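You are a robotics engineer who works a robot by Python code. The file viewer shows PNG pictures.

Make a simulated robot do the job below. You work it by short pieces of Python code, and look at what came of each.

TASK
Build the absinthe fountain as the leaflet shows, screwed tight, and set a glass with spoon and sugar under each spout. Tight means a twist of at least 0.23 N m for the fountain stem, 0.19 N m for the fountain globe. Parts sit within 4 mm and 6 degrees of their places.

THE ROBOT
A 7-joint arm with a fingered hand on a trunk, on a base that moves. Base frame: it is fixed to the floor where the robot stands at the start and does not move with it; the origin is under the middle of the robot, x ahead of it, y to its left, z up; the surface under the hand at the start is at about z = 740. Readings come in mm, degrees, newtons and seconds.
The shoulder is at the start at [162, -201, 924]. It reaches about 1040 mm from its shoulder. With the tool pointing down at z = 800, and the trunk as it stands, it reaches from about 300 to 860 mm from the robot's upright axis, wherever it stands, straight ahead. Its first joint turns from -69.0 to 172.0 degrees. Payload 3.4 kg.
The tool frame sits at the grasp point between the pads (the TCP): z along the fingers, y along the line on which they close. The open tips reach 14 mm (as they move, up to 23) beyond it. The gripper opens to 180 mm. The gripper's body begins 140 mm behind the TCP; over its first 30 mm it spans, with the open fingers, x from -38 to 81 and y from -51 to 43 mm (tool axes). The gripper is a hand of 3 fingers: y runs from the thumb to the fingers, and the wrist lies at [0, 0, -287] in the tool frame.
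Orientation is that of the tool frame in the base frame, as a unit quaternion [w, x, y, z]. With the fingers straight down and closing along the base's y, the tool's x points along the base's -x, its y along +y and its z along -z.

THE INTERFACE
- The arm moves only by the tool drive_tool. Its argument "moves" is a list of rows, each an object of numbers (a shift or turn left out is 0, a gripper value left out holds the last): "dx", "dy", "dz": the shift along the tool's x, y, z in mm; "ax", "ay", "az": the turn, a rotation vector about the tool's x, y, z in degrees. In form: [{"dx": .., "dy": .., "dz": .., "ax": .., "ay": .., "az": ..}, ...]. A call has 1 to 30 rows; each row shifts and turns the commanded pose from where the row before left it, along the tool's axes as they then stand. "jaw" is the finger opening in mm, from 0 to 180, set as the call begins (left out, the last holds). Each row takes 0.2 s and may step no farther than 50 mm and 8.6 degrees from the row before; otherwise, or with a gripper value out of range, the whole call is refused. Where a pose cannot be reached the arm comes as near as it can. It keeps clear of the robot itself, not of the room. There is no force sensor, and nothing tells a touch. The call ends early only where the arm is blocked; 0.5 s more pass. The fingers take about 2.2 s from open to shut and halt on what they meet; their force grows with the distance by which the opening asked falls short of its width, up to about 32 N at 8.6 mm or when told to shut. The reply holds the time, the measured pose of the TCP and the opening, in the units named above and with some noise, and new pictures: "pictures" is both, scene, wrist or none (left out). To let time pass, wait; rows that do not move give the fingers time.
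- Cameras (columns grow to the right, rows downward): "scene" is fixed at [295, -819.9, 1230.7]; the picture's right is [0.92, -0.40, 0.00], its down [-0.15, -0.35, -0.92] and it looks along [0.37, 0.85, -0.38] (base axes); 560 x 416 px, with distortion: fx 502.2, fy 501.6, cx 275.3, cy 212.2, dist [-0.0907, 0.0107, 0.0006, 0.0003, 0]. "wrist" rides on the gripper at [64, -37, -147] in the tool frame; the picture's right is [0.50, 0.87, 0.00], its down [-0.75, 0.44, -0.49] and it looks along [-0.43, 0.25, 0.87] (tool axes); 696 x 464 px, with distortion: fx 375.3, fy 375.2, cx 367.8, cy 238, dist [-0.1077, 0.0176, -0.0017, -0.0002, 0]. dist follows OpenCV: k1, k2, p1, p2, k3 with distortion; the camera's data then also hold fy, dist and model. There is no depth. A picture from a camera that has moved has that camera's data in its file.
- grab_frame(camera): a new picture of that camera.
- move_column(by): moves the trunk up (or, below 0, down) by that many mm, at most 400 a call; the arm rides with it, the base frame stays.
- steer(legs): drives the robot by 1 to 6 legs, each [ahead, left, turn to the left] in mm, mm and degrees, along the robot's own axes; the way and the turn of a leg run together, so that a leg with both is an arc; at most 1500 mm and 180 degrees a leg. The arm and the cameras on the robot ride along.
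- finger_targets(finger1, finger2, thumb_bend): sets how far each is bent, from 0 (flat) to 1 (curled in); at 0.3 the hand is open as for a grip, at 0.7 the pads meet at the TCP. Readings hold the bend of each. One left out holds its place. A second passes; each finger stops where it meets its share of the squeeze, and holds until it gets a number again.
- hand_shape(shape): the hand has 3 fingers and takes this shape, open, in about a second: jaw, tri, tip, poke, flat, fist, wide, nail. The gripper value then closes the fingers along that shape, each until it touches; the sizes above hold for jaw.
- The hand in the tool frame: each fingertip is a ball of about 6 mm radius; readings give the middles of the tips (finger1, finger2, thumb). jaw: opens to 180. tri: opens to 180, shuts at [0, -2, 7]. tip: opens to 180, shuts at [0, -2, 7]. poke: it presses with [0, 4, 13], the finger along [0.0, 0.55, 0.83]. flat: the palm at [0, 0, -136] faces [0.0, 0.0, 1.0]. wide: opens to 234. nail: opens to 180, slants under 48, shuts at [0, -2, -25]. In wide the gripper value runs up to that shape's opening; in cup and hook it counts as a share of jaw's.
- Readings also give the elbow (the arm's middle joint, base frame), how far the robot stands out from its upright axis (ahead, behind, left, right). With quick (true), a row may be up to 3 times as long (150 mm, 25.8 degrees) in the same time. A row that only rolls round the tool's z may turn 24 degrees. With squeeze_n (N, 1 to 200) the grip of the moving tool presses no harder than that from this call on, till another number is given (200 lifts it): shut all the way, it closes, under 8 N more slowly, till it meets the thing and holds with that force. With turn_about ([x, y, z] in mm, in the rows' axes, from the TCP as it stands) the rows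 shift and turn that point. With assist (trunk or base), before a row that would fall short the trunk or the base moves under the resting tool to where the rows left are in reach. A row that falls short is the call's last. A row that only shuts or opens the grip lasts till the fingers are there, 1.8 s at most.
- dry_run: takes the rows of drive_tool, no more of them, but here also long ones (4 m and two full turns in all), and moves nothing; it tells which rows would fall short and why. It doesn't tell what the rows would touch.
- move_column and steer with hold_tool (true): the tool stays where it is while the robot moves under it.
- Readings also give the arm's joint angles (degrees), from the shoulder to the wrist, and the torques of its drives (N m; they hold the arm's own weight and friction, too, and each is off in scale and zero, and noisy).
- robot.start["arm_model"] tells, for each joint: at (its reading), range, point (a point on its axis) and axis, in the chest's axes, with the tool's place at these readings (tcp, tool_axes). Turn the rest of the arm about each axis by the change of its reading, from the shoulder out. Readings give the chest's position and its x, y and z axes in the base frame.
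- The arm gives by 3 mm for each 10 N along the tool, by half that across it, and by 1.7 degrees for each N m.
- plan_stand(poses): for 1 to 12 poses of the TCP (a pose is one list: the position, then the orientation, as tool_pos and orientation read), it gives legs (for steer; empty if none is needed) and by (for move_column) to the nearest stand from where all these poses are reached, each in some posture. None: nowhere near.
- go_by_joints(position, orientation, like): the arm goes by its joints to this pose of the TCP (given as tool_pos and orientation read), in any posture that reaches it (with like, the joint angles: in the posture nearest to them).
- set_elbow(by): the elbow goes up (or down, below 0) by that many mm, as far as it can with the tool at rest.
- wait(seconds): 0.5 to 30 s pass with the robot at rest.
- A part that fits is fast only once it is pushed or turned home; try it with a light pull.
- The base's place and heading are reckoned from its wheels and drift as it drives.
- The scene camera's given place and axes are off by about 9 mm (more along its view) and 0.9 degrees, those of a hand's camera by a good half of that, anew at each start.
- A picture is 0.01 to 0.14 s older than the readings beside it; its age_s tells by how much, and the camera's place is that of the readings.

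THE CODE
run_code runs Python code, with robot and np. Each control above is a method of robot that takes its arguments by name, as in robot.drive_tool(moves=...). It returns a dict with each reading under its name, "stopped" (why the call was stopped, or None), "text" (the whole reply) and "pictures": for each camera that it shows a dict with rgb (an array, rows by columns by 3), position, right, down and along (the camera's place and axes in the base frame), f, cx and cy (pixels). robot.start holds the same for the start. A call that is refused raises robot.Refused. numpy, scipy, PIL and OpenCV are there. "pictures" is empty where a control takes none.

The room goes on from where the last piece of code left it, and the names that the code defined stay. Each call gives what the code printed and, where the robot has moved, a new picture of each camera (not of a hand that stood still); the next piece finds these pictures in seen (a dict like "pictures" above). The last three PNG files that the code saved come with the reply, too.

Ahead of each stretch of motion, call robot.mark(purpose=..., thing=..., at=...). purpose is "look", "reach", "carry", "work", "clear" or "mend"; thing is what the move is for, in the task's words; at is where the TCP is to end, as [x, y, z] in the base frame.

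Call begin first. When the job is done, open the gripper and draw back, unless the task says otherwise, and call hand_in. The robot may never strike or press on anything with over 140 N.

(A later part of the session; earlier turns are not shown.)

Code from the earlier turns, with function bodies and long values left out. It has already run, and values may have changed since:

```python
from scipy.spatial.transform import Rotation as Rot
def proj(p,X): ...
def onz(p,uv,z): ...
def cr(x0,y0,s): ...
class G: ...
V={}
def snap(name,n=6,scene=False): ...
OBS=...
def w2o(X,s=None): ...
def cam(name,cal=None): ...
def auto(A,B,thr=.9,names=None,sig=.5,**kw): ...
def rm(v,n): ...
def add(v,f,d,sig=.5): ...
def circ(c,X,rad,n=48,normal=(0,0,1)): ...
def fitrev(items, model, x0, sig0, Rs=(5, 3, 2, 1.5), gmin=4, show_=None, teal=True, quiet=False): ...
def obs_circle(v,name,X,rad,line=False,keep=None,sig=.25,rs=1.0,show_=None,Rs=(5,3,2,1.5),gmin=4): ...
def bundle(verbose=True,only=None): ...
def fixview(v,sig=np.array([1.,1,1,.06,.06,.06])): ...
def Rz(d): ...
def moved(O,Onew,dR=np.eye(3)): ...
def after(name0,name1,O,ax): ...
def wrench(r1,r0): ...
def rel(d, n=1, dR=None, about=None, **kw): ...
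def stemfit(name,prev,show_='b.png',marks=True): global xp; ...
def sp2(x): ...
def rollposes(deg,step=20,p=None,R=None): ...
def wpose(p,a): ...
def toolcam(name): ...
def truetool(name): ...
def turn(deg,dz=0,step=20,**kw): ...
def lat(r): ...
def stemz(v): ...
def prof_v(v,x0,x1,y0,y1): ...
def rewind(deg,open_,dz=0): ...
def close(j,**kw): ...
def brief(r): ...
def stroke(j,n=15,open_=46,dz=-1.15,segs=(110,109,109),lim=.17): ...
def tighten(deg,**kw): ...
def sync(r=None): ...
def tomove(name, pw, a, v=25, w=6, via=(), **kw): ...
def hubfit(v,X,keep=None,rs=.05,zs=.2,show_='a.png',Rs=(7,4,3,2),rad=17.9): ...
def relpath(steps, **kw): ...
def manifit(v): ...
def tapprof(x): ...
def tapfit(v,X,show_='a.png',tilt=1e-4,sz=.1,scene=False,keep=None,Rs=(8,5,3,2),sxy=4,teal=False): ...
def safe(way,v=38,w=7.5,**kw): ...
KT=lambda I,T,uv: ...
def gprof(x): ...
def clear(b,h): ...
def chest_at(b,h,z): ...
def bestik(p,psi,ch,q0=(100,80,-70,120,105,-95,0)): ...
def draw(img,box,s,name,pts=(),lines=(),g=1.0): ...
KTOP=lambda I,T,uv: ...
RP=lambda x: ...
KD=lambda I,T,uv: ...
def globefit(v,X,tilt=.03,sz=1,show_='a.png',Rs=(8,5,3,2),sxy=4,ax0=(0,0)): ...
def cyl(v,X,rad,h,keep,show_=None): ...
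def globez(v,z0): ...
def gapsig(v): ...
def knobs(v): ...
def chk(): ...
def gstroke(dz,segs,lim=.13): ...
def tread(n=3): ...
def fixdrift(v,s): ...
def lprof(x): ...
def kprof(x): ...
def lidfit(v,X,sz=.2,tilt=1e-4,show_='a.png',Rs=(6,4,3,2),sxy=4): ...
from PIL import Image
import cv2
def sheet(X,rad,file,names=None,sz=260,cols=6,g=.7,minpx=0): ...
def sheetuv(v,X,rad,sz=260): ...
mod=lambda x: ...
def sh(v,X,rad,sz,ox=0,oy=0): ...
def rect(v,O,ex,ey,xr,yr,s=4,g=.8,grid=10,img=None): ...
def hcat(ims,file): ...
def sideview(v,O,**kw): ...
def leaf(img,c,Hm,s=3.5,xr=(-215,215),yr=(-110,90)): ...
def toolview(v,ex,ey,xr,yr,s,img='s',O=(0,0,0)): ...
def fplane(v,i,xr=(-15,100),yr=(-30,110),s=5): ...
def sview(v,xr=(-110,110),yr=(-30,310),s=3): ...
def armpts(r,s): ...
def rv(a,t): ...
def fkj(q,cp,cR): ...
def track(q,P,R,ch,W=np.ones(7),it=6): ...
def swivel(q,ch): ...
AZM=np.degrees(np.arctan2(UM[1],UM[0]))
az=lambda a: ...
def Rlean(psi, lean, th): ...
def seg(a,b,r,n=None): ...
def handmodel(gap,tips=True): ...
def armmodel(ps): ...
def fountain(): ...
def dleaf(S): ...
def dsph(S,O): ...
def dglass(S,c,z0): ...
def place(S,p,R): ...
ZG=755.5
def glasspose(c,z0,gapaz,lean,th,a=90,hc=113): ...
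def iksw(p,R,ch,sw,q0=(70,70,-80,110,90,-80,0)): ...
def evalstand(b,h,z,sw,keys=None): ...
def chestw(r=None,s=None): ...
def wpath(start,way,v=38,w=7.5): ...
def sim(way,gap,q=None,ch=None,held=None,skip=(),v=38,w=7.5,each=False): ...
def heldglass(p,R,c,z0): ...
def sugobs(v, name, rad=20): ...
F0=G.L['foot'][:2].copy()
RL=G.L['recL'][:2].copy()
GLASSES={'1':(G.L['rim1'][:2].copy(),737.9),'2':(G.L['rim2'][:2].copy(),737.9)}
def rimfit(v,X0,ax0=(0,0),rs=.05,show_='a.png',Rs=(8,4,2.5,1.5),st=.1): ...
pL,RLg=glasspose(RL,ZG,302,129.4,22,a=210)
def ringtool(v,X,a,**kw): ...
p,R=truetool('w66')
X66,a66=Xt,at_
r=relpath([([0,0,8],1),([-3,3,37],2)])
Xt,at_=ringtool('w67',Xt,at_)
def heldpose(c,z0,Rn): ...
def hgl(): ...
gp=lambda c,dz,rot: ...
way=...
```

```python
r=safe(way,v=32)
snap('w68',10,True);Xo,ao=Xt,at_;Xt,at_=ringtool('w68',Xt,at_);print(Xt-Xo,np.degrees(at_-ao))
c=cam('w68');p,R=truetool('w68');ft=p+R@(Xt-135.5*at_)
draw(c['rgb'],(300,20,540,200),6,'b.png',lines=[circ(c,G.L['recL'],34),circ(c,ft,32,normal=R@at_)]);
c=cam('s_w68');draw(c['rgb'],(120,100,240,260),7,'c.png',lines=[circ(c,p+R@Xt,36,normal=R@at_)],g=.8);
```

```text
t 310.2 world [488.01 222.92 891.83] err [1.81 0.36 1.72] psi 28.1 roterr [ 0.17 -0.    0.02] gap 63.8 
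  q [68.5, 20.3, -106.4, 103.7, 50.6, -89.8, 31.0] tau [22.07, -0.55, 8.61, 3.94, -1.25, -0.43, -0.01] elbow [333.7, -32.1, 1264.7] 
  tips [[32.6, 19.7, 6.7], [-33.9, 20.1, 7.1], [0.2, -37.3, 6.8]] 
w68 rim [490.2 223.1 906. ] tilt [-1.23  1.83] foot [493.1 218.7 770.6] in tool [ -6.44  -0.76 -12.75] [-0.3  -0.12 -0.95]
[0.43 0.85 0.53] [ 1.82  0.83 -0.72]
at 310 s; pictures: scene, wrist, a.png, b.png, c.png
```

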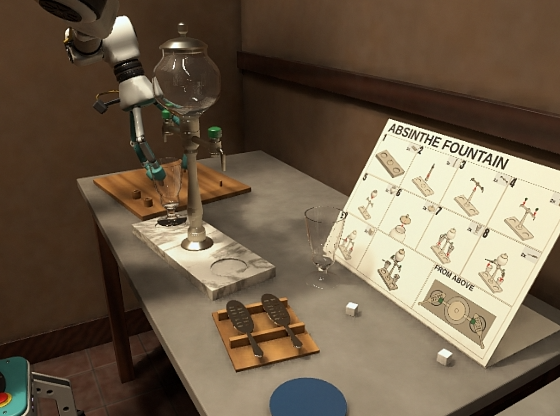

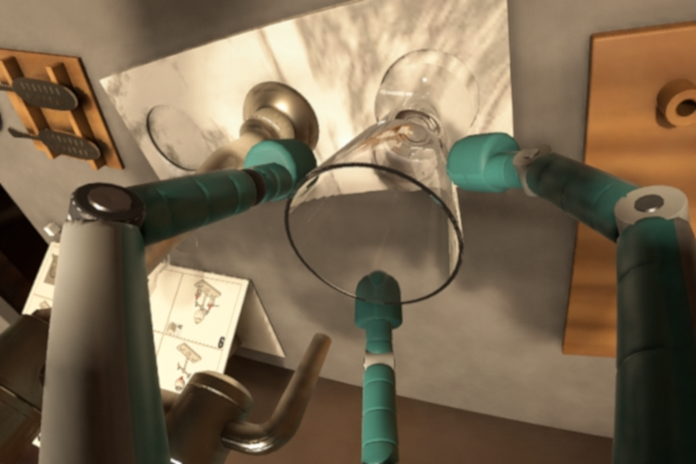

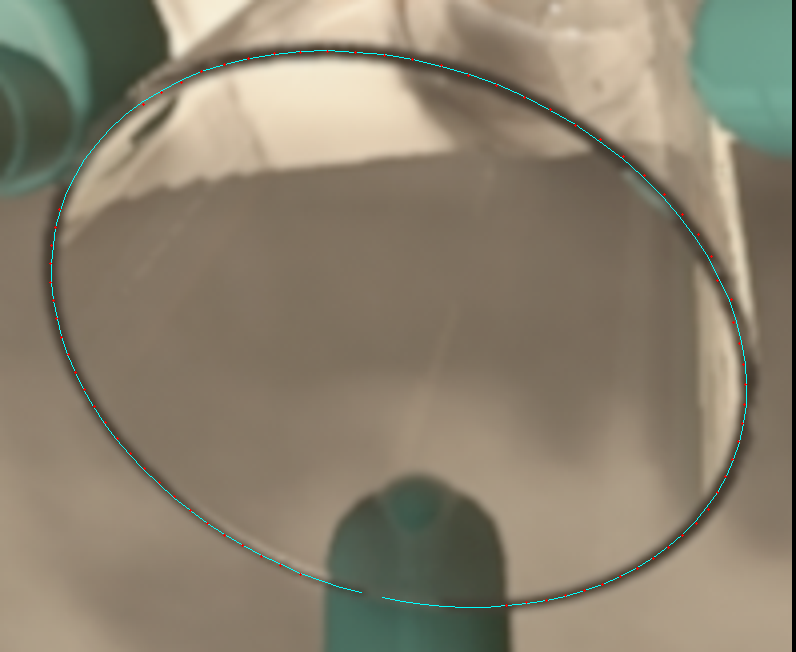

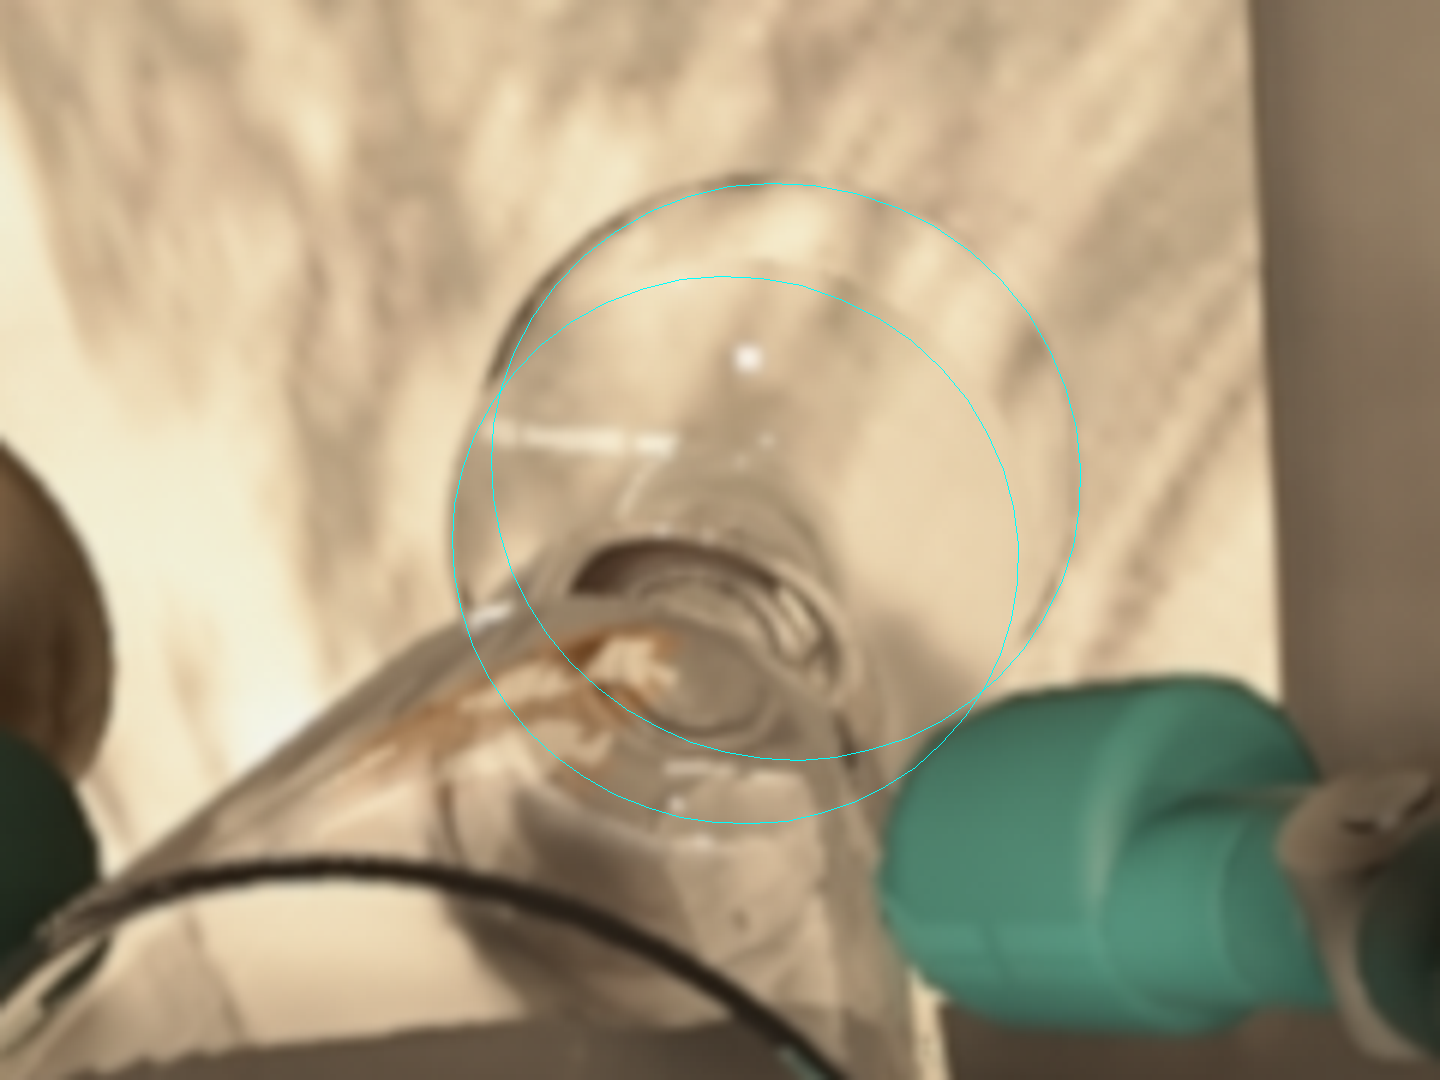

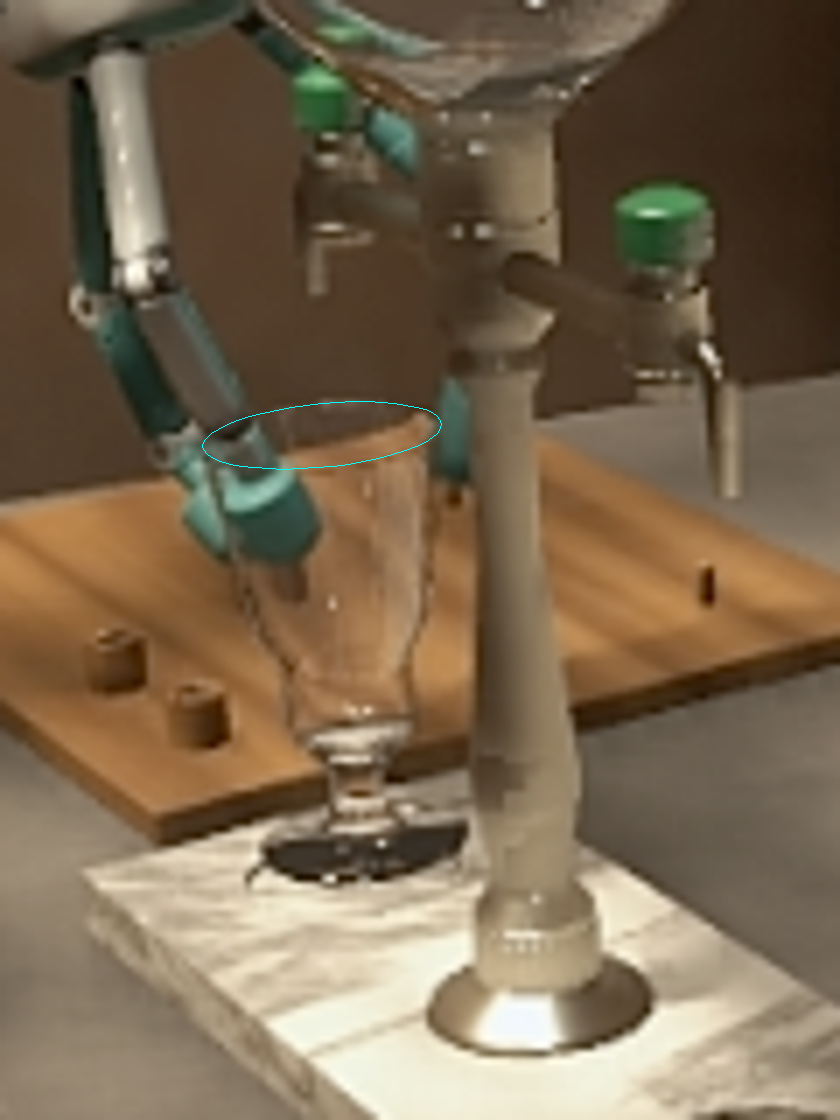

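```python
c=cam('w68')
ims=[draw(c['rgb'],(80,55,140,115),8,None,pts=list(proj(c,[G.L['marb_nr']]))),draw(c['rgb'],(565,10,625,70),8,None,pts=list(proj(c,[G.L['tray_nr']]))),draw(c['rgb'],(540,325,600,385),8,None,pts=list(proj(c,[G.L['tray_fr']])))]
hcat(ims,'a.png')
print([ (o[0],o[1]) for o in OBS if o[1] in('foot','recR','recL')])
obs_circle('w68','recR',G.L['recR'],34,line=True,keep=lambda I,T,uv:uv[:,0]<178,rs=.1,show_='b.png',gmin=2,Rs=(4,2.5,1.5))
hcat([rect('w68',G.L['recL'],[1,0,0],[0,1,0],(-60,60),(-60,60),s=6,g=1.2),rect('w68',G.L['foot'],[1,0,0],[0,1,0],(-60,60),(-60,60),s=6,g=1)],'c.png')
```

```text
[('w1', 'foot'), ('w2', 'foot'), ('w6', 'foot'), ('w7', 'foot'), ('w0', 'foot'), ('s0', 'foot'), ('w1', 'recL'), ('w2', 'recL'), ('w0', 'recL'), ('w3', 'recL'), ('w4', 'recL'), ('w7', 'recL'), ('w3', 'recR'), ('w6', 'recR'), ('w7', 'recR'), ('w8', 'foot'), ('w8', 'recL'), ('w9', 'foot'), ('w9', 'recL'), ('w15', 'foot'), ('w15', 'recR'), ('w15', 'recL'), ('w16', 'recR'), ('w16', 'foot'), ('w20', 'recR'), ('w20', 'foot'), ('w25', 'foot'), ('w25', 'recL'), ('w29', 'foot'), ('w29', 'recL'), ('w34', 'foot'), ('w34', 'recL'), ('w34', 'recR'), ('w43', 'foot'), ('w43', 'recL'), ('w43', 'recR'), ('w45', 'foot'), ('w45', 'recL'), ('w45', 'recR'), ('w39', 'foot'), ('w39', 'recL'), ('w39', 'recR'), ('w51', 'recR')]
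w68 recR [547.59 -12.19  33.98]
at 310 s; pictures: a.png, b.png, c.png
```

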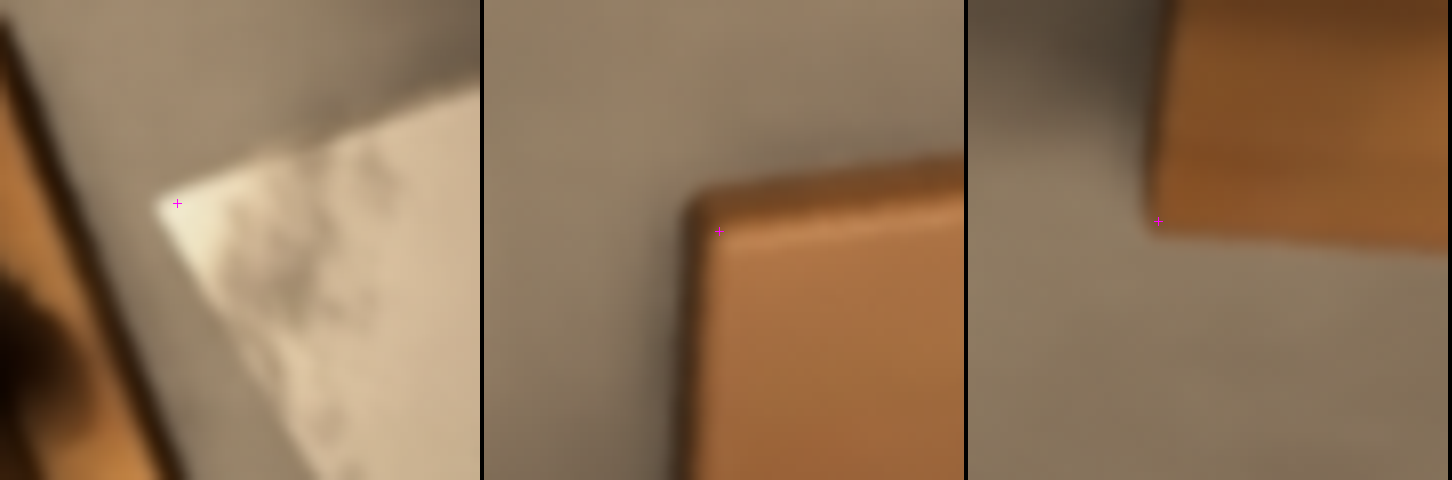

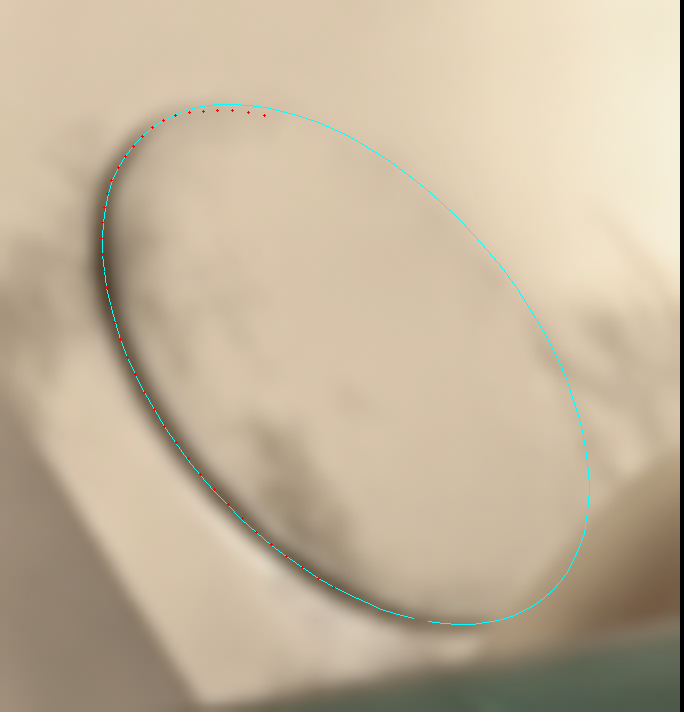

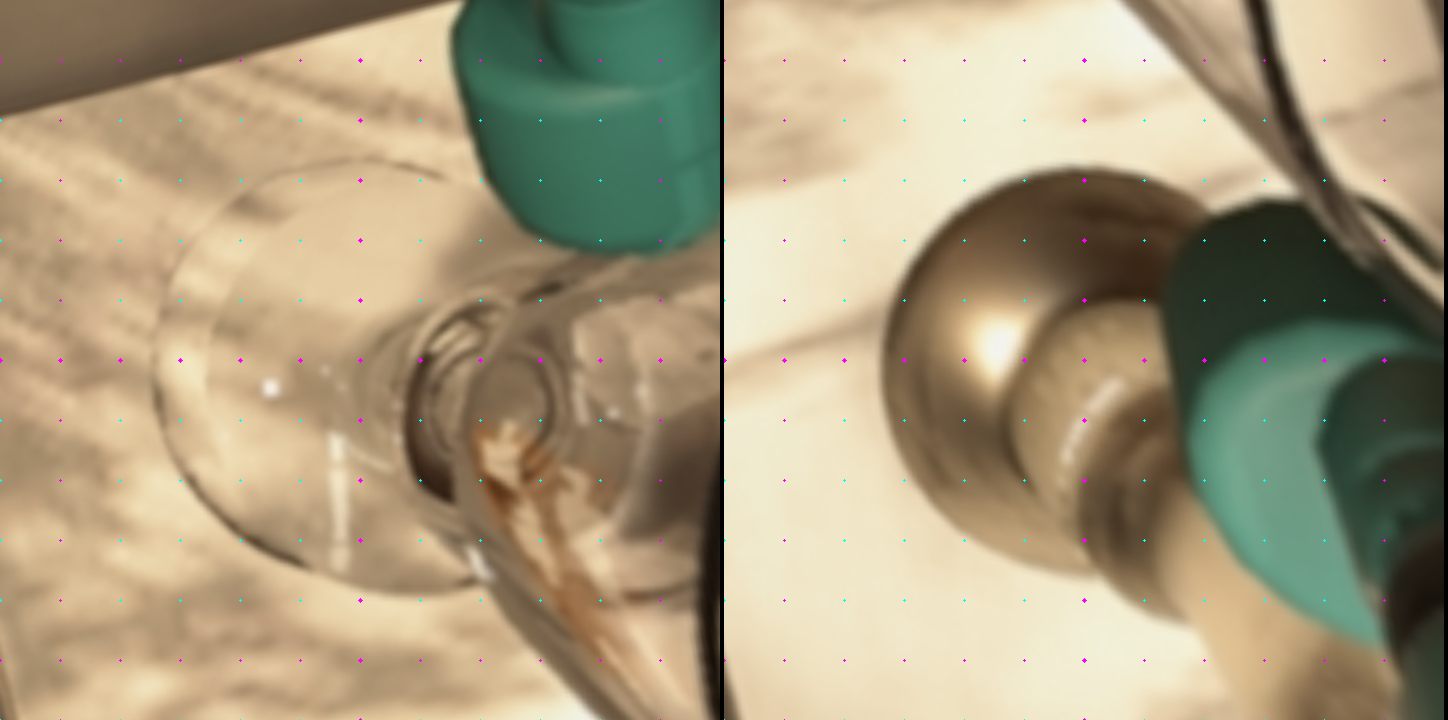

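```python
add('w68',cr(80,55,8),{'marb_nr':(152,203)},.5)
obs_circle('w68','foot',G.L['foot'],34,keep=lambda I,T,uv:(uv[:,1]<135),rs=1,gmin=3,Rs=(4,2.5,1.5),show_='a.png')
obs_circle('w68','recL',G.L['recL'],34,line=True,keep=lambda I,T,uv:(uv[:,1]<84)|((uv[:,0]>460)&(uv[:,1]<128)),rs=.1,gmin=2,Rs=(3,2,1.5),show_='b.png')
rm('w68','recR')
add('w68',cr(565,10,8),{'tray_nr':(712-484,232)},.8);add('w68',cr(540,325,8),{'tray_fr':(1160-968,236)},.8)
bundle(False,only=['recL','recR','foot','rim1']);print(G.cal['view']['w68'])
F0=G.L['foot'][:2].copy();RL=G.L['recL'][:2].copy();RR_=G.L['recR'][:2].copy()
Xt,at_=ringtool('w68',Xt,at_,show_=None)
p,R=truetool('w68');ft=p+R@(Xt-133.5*at_);print('foot',ft)
im=rect('w68',ft,[1,0,0],[0,1,0],(-45,45),(-45,45),s=10,g=1,grid=0).astype(float);im=np.clip(128+(im-cv2.GaussianBlur(im,(0,0),25))*4,0,255).astype(np.uint8)
for a in range(0,360,10): cv2.circle(im,(int(450+320*az(a)[0]),int(450-320*az(a)[1])),2,(0,255,255),-1)
Image.fromarray(im).save('c.png')
```

```text
w68 foot [517.98 104.    33.92]
w68 recL [487.91 221.07  34.07]
cost 138.7 n 876 scene [ 2.35 -1.65 16.35 -0.81 -0.53 -0.09] 
wrist [-3.07  1.71  4.64  0.47 -0.53  0.02] +- [0.25 0.33 0.61 0.04 0.04 0.05] 
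drift {0: array([0., 0., 0.]), 1: array([-0.36, -0.31,  0.43]), 2: array([ 0.88, -0.21,  0.38]), 3: array([-1.8 , -1.74,  0.38]), 4: array([-0.89, -0.79,  0.4 ]), 5: array([-1.61, -3.78,  0.04])}
  recL [488.1  221.95 759.07] +- [0.57 0.68 0.7 ]
  recR [547.91  -9.99 759.2 ] +- [0.65 0.74 0.72]
  foot [517.88 105.72 761.28] +- [0.58 0.68 0.7 ]
  rim1 [704.19 -93.12 873.38] +- [0.75 0.81 0.71]
big: [('s0', 'stud', [0.2, 1.0]), ('w0', 'marb_nl', [-0.2, 1.2]), ('w0', 'pin1', [-0.8, 1.7]), ('w3', 'tray_fl', [-1.8, 0.4]), ('w21', 'marb_fl', [-1.5, 0.8]), ('w51', 'pin1', [-1.3, 1.4]), ('w51', 'pin2', [-1.1, 0.8]), ('w54', 'pin1', [1.3, -0.0]), ('w55', 'tray_fl', [-1.3, -1.5]), ('s62', 'sp1e', [1.1, -0.4]), ('s62', 'sp2e', [1.0, -0.2]), ('s0', 'tip2', [0.5, 1.0])]
[ 0.38 -0.75  1.23  0.02  0.02  0.01]
w68 rim [491.  223.7 904.5] tilt [-1.22  1.81] foot [493.8 219.4 769.1] in tool [ -6.43  -0.77 -12.8 ] [-0.3  -0.12 -0.95]
foot [493.8  219.51 771.09]
at 310 s; pictures: a.png, b.png, c.png
```

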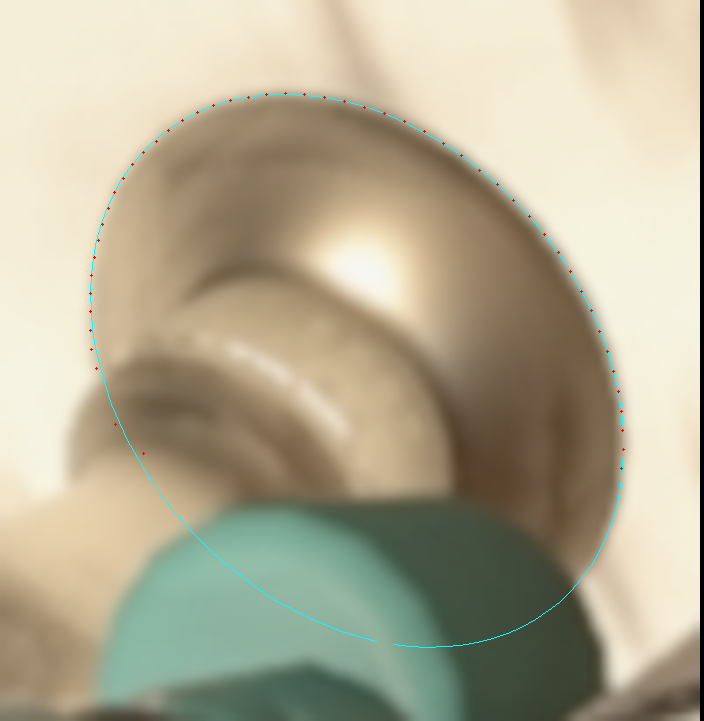

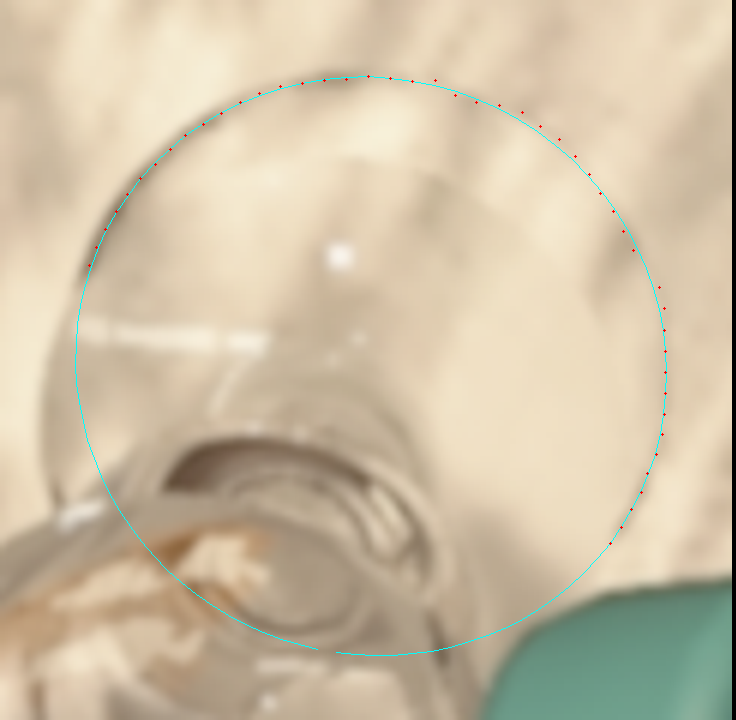

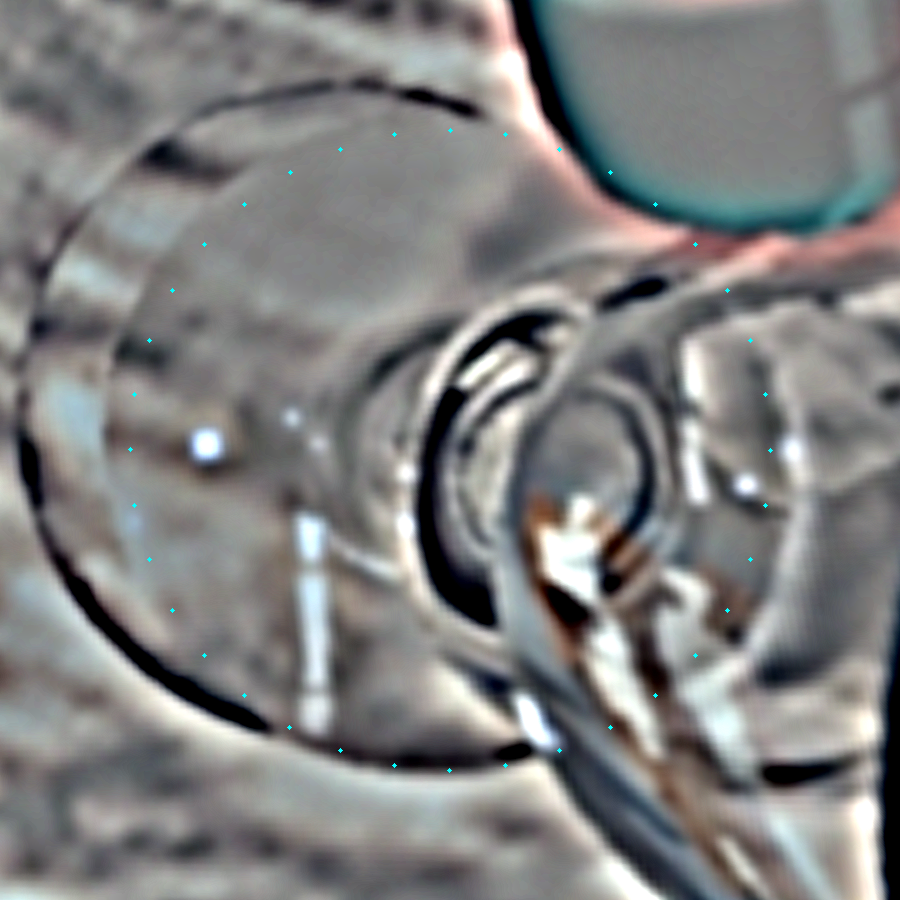

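```python
def glassmove(v,foot,rim,target,n=2,**kw):
    p,R=truetool(v);a=(rim-foot)/np.linalg.norm(rim-foot);Q=Rot.from_rotvec(np.cross(a,[0,0,1])).as_matrix()
    d=np.array(target)+Q@(p-foot)-p;print('move',d,np.degrees(np.cross(a,[0,0,1])));return relpath([(d,n,Q)],**kw)
def footpic(v,off,file='c.png',rec=None):
    p,R=truetool(v);ft=p+R@(Xt-135.5*at_)+off;print('foot',ft);c=cam(v)
    im=rect(v,ft,[1,0,0],[0,1,0],(-45,45),(-45,45),s=10,g=1,grid=0).astype(float);im=np.clip(128+(im-cv2.GaussianBlur(im,(0,0),25))*4,0,255).astype(np.uint8)
    for a in range(0,360,10):
        cv2.circle(im,(int(450+325*az(a)[0]),int(450-325*az(a)[1])),2,(0,255,255),-1)
        if rec is not None:
            q=onz(c,proj(c,rec+34*az(a))[0],ft[2])-ft;cv2.circle(im,(int(450+10*q[0]),int(450-10*q[1])),2,(255,0,255),-1)
    Image.fromarray(im).save(file);return ft
r=glassmove('w68',np.array([492.5,219.9,769.1]),np.array([491.,223.7,904.5]),[487.8,222.3,762])
snap('w69',10,True)
obs_circle('w69','foot',G.L['foot'],34,keep=lambda I,T,uv:(uv[:,1]<135),rs=.3,gmin=3,Rs=(4,2.5,1.5))
auto('w68','w69',names=['marb_nr','tray_nr','tray_fr']);fixview('w69')
Xt,at_=ringtool('w69',Xt,at_,show_=None);footpic('w69',[-1.3,.4,0],rec=G.L['recL'])
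```

```text
move [-3.36 -1.   -7.01] [ 1.61  0.63 -0.  ]
t 311.0 world [485.5  222.53 883.76] err [2.1  0.34 0.66] psi 28.0 roterr [ 0.23 -0.29 -0.16] gap 64.1 
  q [67.9, 21.3, -106.2, 104.1, 50.3, -88.4, 30.8] tau [22.26, -0.59, 8.59, 3.84, -1.27, -0.35, -0.06] elbow [330.6, -37.4, 1261.1] 
  tips [[33.3, 20.4, 7.4], [-32.8, 20.2, 6.5], [0.2, -37.3, 6.8]] 
  dF [-0.54 -0.14  0.25 -0.01 -0.11 -0.03]
w69 foot [518.87 105.83  33.78]
marb_nr [87.84 90.36] d [0.93 1.53] 0.99 
tray_nr [587.37  48.12] d [-0.81  0.16] 0.98 
tray_fr [560.25 359.69] d [0.79 0.41] 0.99 
w69 view fix [ 0.06 -0.43 -0.17  0.07 -0.05  0.05] res [-0.4  0.1  0.2 -0.7  1.9  0.5 -2.1 -1.3]
w69 rim [487.  222.3 897.7] tilt [-0.73  0.32] foot [488.8 221.5 762.2] in tool [ -6.28  -0.78 -12.86] [-0.3  -0.12 -0.95]
foot [487.48 221.92 762.19]
at 311 s; pictures: scene, wrist, c.png
```

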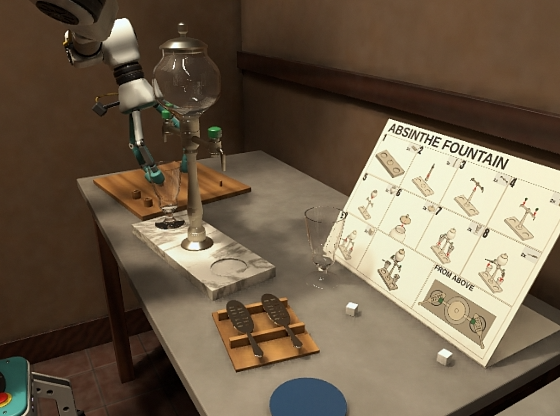

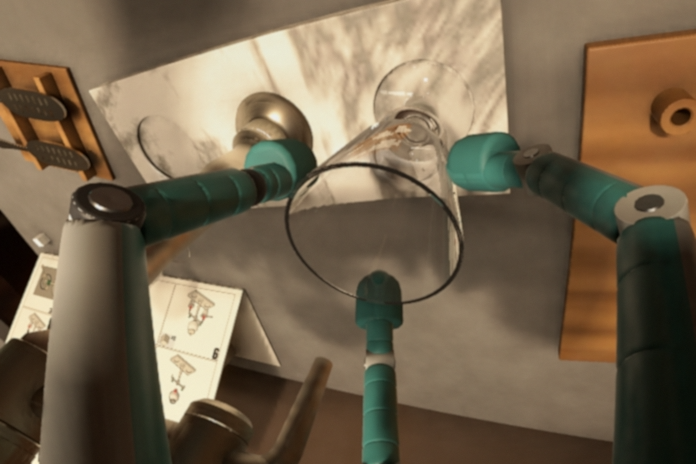

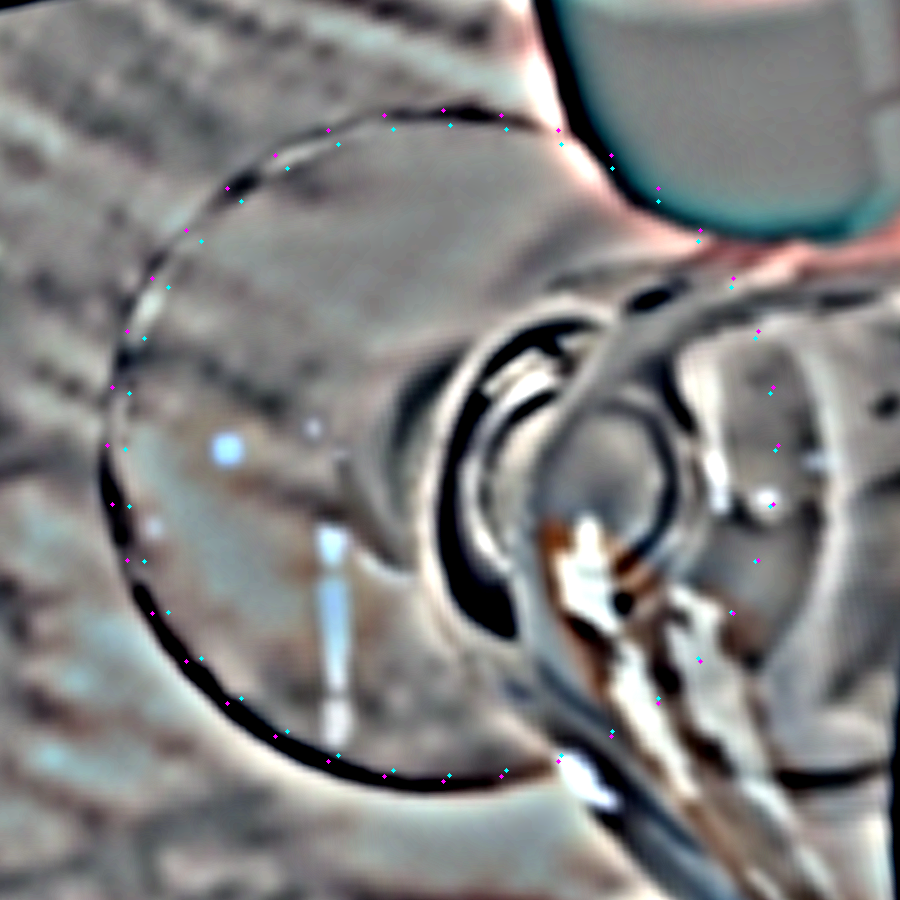

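```python
r=relpath([([.3,-.3,-4.5],1),([0,0,-2.2],1)])
snap('w70',10,True)
obs_circle('w70','foot',G.L['foot'],34,keep=lambda I,T,uv:(uv[:,1]<140),rs=.3,gmin=3,Rs=(4,2.5,1.5))
auto('w69','w70',names=['marb_nr','tray_nr','tray_fr']);fixview('w70')
Xt,at_=ringtool('w70',Xt,at_,show_=None);footpic('w70',[-1.3,.4,0],rec=G.L['recL'])
hcat([draw(V[v][0]['rgb'],(145,190,195,240),12,None) for v in('s_w69','s_w70')],'b.png')
```

```text
t 311.9 world [484.91 222.   876.58] err [1.21 0.11 0.18] psi 28.0 roterr [ 0.34 -0.2  -0.13] gap 64.1 
  q [67.3, 21.2, -106.5, 103.4, 49.7, -87.8, 30.6] tau [22.24, -0.75, 8.27, 3.97, -1.25, -0.28, -0.02] elbow [329.2, -38.1, 1258.4] 
  tips [[33.3, 20.4, 7.4], [-32.8, 20.2, 6.5], [0.2, -37.3, 6.8]] 
  dF [ 0.47 -0.1   0.42 -0.01  0.16 -0.01]
w70 foot [517.63 106.12  33.85]
marb_nr [82.62 93.08] d [ 0.13 -0.18] 0.99 
tray_nr [591.02  51.02] d [ 0.65 -0.51] 1.00 
tray_fr [561.27 365.18] d [ 0.13 -0.47] 0.99 
w70 view fix [-0.13  0.32  0.09  0.03 -0.03  0.03] res [-0.5  0.2  0.5 -0.3  1.4  0.3 -1.4 -0.8]
w70 rim [487.2 221.8 891. ] tilt [-0.55  0.54] foot [488.5 220.5 755.5] in tool [ -6.19  -0.75 -12.97] [-0.3  -0.12 -0.95]
foot [487.22 220.94 755.49]
at 312 s; pictures: scene, wrist, c.png, b.png
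```

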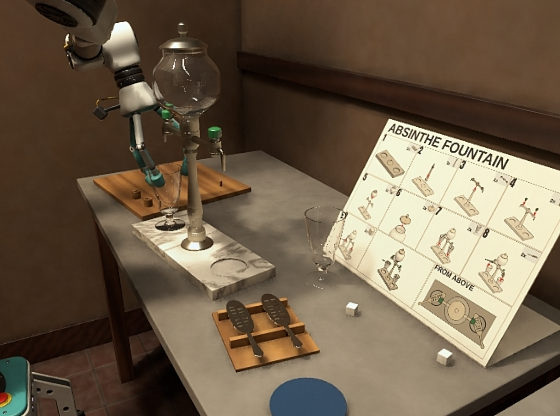

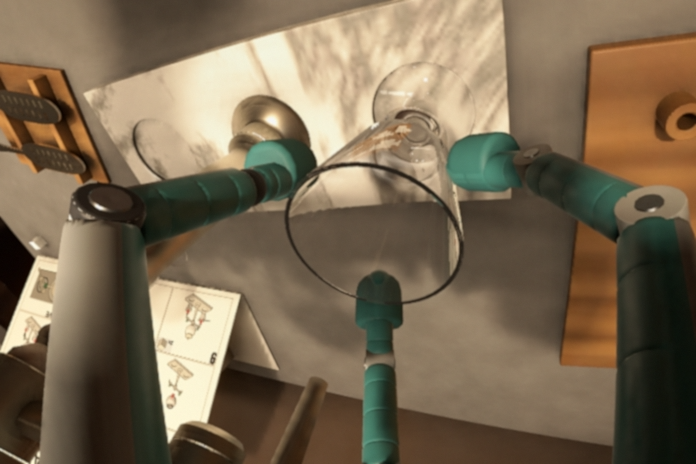

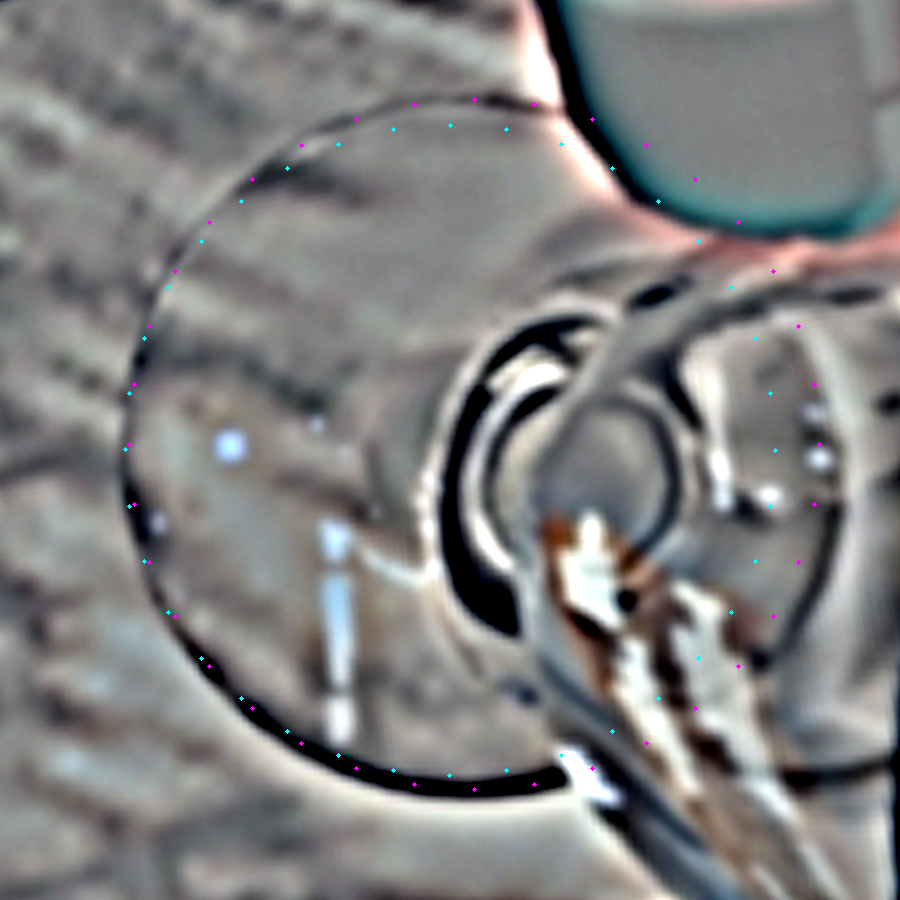

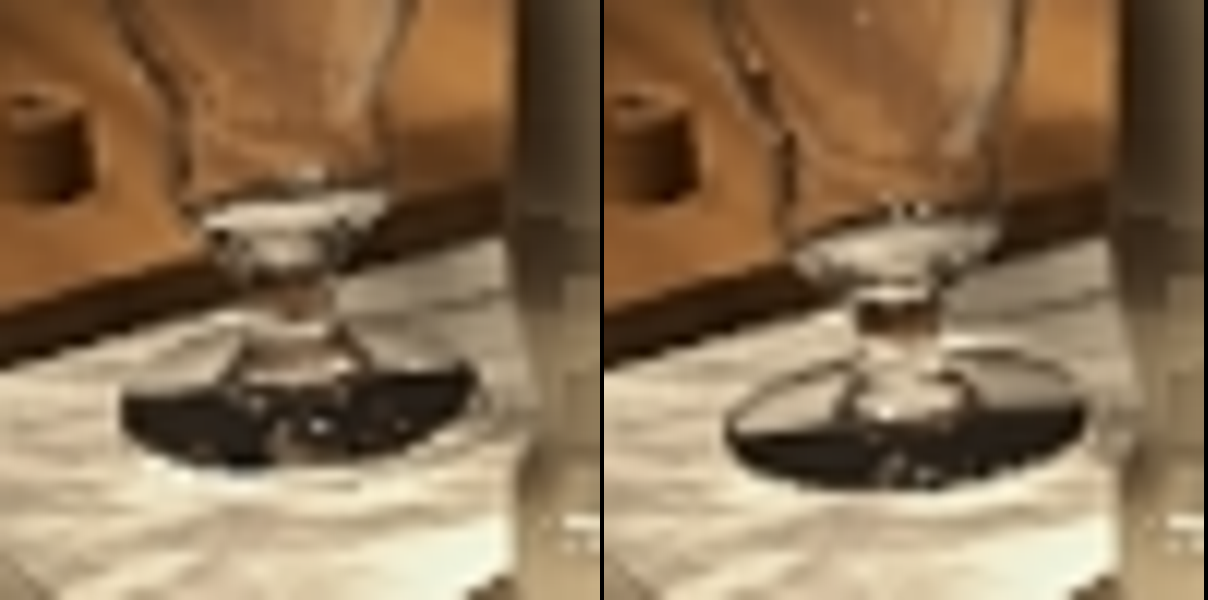

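```python
r=relpath([([0.1,0.2,-1.6],1)])
snap('w71',10,True)
obs_circle('w71','foot',G.L['foot'],34,keep=lambda I,T,uv:(uv[:,1]<140),rs=.3,gmin=3,Rs=(4,2.5,1.5))
auto('w70','w71',names=['marb_nr','tray_nr','tray_fr']);fixview('w71')
Xt,at_=ringtool('w71',Xt,at_,show_=None)
hcat([draw(V[v][0]['rgb'],(145,190,195,240),12,None) for v in('s_w70','s_w71')],'b.png')
```

```text
t 312.3 world [485.38 223.14 875.72] err [1.58 1.05 0.92] psi 28.1 roterr [ 0.27 -0.14 -0.06] gap 64.1 
  q [67.2, 21.1, -106.5, 103.2, 49.6, -87.7, 30.6] tau [21.12, -1.03, 8.16, 3.48, -0.97, -0.22, 0.01] elbow [327.5, -36.4, 1258.0] 
  tips [[33.2, 20.7, 7.1], [-32.8, 20.2, 6.5], [0.2, -37.3, 6.8]] 
  dF [-1.23 -1.37  2.02  0.44 -0.36  0.24]
w71 foot [518.08 106.88  33.87]
marb_nr [81.09 93.56] d [1.13 0.17] 0.99 
tray_nr [590.73  51.38] d [2.01 0.76] 0.99 
tray_fr [561.09 366.01] d [1.13 0.71] 1.00 
w71 view fix [-0.86 -0.23  0.13  0.03 -0.03 -0.  ] res [-0.4  0.2  0.3  0.1  0.9 -0.1 -1.6 -1.2]
w71 rim [487.5 222.  890. ] tilt [-0.49  0.35] foot [488.6 221.1 754.5] in tool [ -6.42  -0.81 -13.02] [-0.3  -0.12 -0.95]
at 312 s; pictures: scene, wrist, b.png
```

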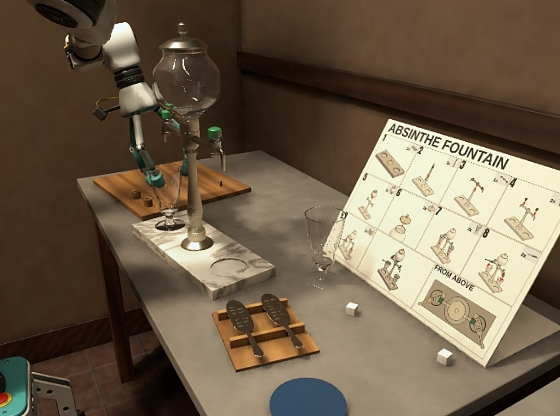

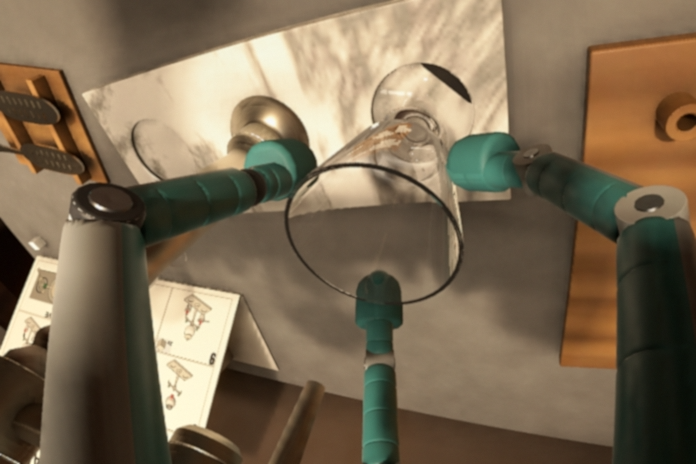

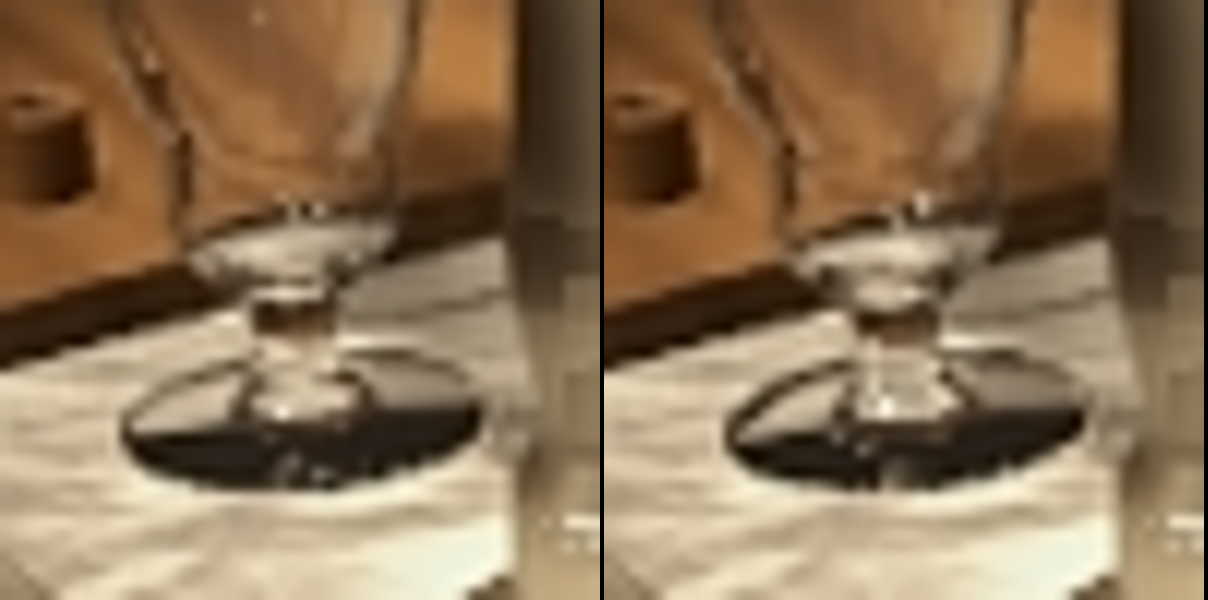

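```python
pg1,Rg1=glasspose(G.L['rim1'][:2],737.9,89-30,259.4-30,20,a=90)
robot.mark(purpose='clear',thing='glass',at=[float(x) for x in G.p-60*G.R[:,2]])
r=close(100,squeeze_n=200);brief(r)
snap('w72',10,True)
obs_circle('w72','foot',G.L['foot'],34,keep=lambda I,T,uv:(uv[:,1]<140),rs=.3,gmin=3,Rs=(4,2.5,1.5))
auto('w71','w72',names=['marb_nr','tray_nr','tray_fr']);fixview('w72')
XL,aL=rimfit('w72',[487.5,222,890]);print(G.L['recL'])
GLASSES['2']=(XL[:2],XL[2]-135.5);GLASSES['1']=(G.L['rim1'][:2].copy(),737.9)
p0,R0=truetool('w72')
way=[(p0-R0[:,2]*50,R0),(np.r_[RL+az(165)[:2]*105,950],Rlean(28,140,18)),(np.r_[F0+az(AZM+90)[:2]*150,955],Rlean(30,180,10)),(np.array([500,-110,960.]),Rlean(31,220,15)),(pg1-Rg1[:,2]*90,Rg1)]
q=sim(way,102,each=True)
```

```text
t 313.7 q7 30.6 tau7 -0.06 gap 99.9 rad [56.3 56.7 56.2] lat [-1.5  0.6  0.2] tipz [8.1 7.5 7. ] pos [487.9, 224.8, 877.2] 
w72 foot [517.86 106.96  33.69]
marb_nr [81.29 93.78] d [1.18 0.5 ] 0.99 
tray_nr [591.38  51.76] d [1.6  0.64] 0.99 
tray_fr [561.25 366.25] d [0.88 0.42] 0.99 
w72 view fix [-0.85 -0.11 -0.04  0.03 -0.03 -0.01] res [-0.4  0.7  0.3 -0.4  0.8 -0.4 -1.4 -1.4]
w72 rim [487.8 221.8 890.1] tilt [-0.35  0.27] foot [488.6 221.2 754.6] in tool [ -6.62  -0.43 -13.07] [-0.3  -0.12 -0.95]
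[488.1  221.95 759.07]
[481. 228. 900.] [ 56.  38. 999. 336.  16. 863.  25.   0.] [  69.   21. -105.  105.   52.  -90.   31.] -5
[471. 236. 926.] [ 69.  30. 999. 357.  33. 889.  22.   0.] [  70.   21. -104.  109.   54.  -93.   32.] -5
[435. 243. 940.] [ 89.   8. 999. 393.  49. 904.  19.   0.] [  70.   22. -104.  116.   53.  -96.   37.] -7
[395. 248. 948.] [103.  24. 999. 429.  57. 913.  17.   0.] [  69.   23. -104.  123.   52.  -98.   43.] -8
[384. 245. 951.] [112.  29. 999. 436.  60. 918.  17.   0.] [  68.   25. -104.  126.   51.  -98.   44.] -9
[380. 221. 952.] [125.  25. 999. 427.  61. 921.  14.   0.] [  68.   30. -104.  130.   49.  -95.   42.] -8
[376. 182. 953.] [129.  28. 999. 412.  64. 925.  11.   0.] [  68.   39. -104.  133.   48.  -91.   39.] -6
[374. 136. 954.] [124.  25. 999. 397.  83. 928.   7.   0.] [  68.   48. -104.  137.   47.  -86.   34.] -4
[373.  92. 954.] [117.  19. 999. 386. 113. 931.   6.   0.] [  68.   57. -104.  138.   47.  -80.   28.] 0
[373.  57. 955.] [122.  30. 999. 381. 142. 933.   6.   0.] [  68.   64. -103.  138.   48.  -74.   23.] 2
[382.  22. 956.] [129.  47. 999. 371. 160. 933.   7.   0.] [  69.   70. -103.  137.   50.  -69.   16.] 5
[398. -15. 957.] [139.  52. 999. 359. 178. 932.  11.   0.] [  70.   74. -102.  133.   54.  -65.    9.] 7
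[421. -50. 958.] [153.  50. 999. 344. 195. 931.  16.   0.] [  71.   76. -101.  128.   60.  -61.    1.] 9
[447. -80. 959.] [168.  58. 999. 325. 170. 931.  22.   0.] [  73.   77. -100.  122.   67.  -58.   -7.] 10
[ 475. -101.  960.] [181.  74. 999. 304. 148. 930.  28.   0.] [ 74.  75. -99. 116.  73. -56. -14.] 10
[ 502. -110.  960.] [187.  68. 999. 282. 129. 928.  34.   0.] [ 75.  73. -98. 110.  77. -55. -19.] 10
[ 530. -113.  959.] [188.  47. 999. 258. 110. 926.  40.   0.] [ 75.  70. -98. 104.  81. -55. -23.] 10
[ 562. -115.  957.] [190.  29. 999. 230.  91. 923.  47.   0.] [ 75.  66. -97.  97.  85. -54. -27.] 10
[ 597. -117.  953.] [195.  30. 999. 198.  78. 918.  51.   0.] [ 75.  61. -96.  89.  89. -55. -32.] 10
[ 634. -118.  948.] [203.  54. 999. 164.  73. 912.  53.   0.] [ 75.  55. -94.  78.  94. -55. -39.] 10
[ 666. -118.  944.] [210.  79. 999. 135.  68. 907.  54.   0.] [ 75.  50. -93.  67.  98. -56. -45.] 10
[ 683. -118.  942.] [212.  93. 999. 120.  58. 905.  55.   0.] [ 74.  46. -92.  61. 100. -57. -48.] 10
22 rows; arm-F,hand-F,held-F,leaf,glass,zmin,qmargin [ 56.   8. 999. 120.  16. 863.   6.] ikerr 0.0 end q [ 74.  46. -92.  61. 100. -57. -48.] sw 10 end [212.  93. 999. 120.  58. 905.  55.]
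at 314 s; pictures: scene, wrist, a.png
```

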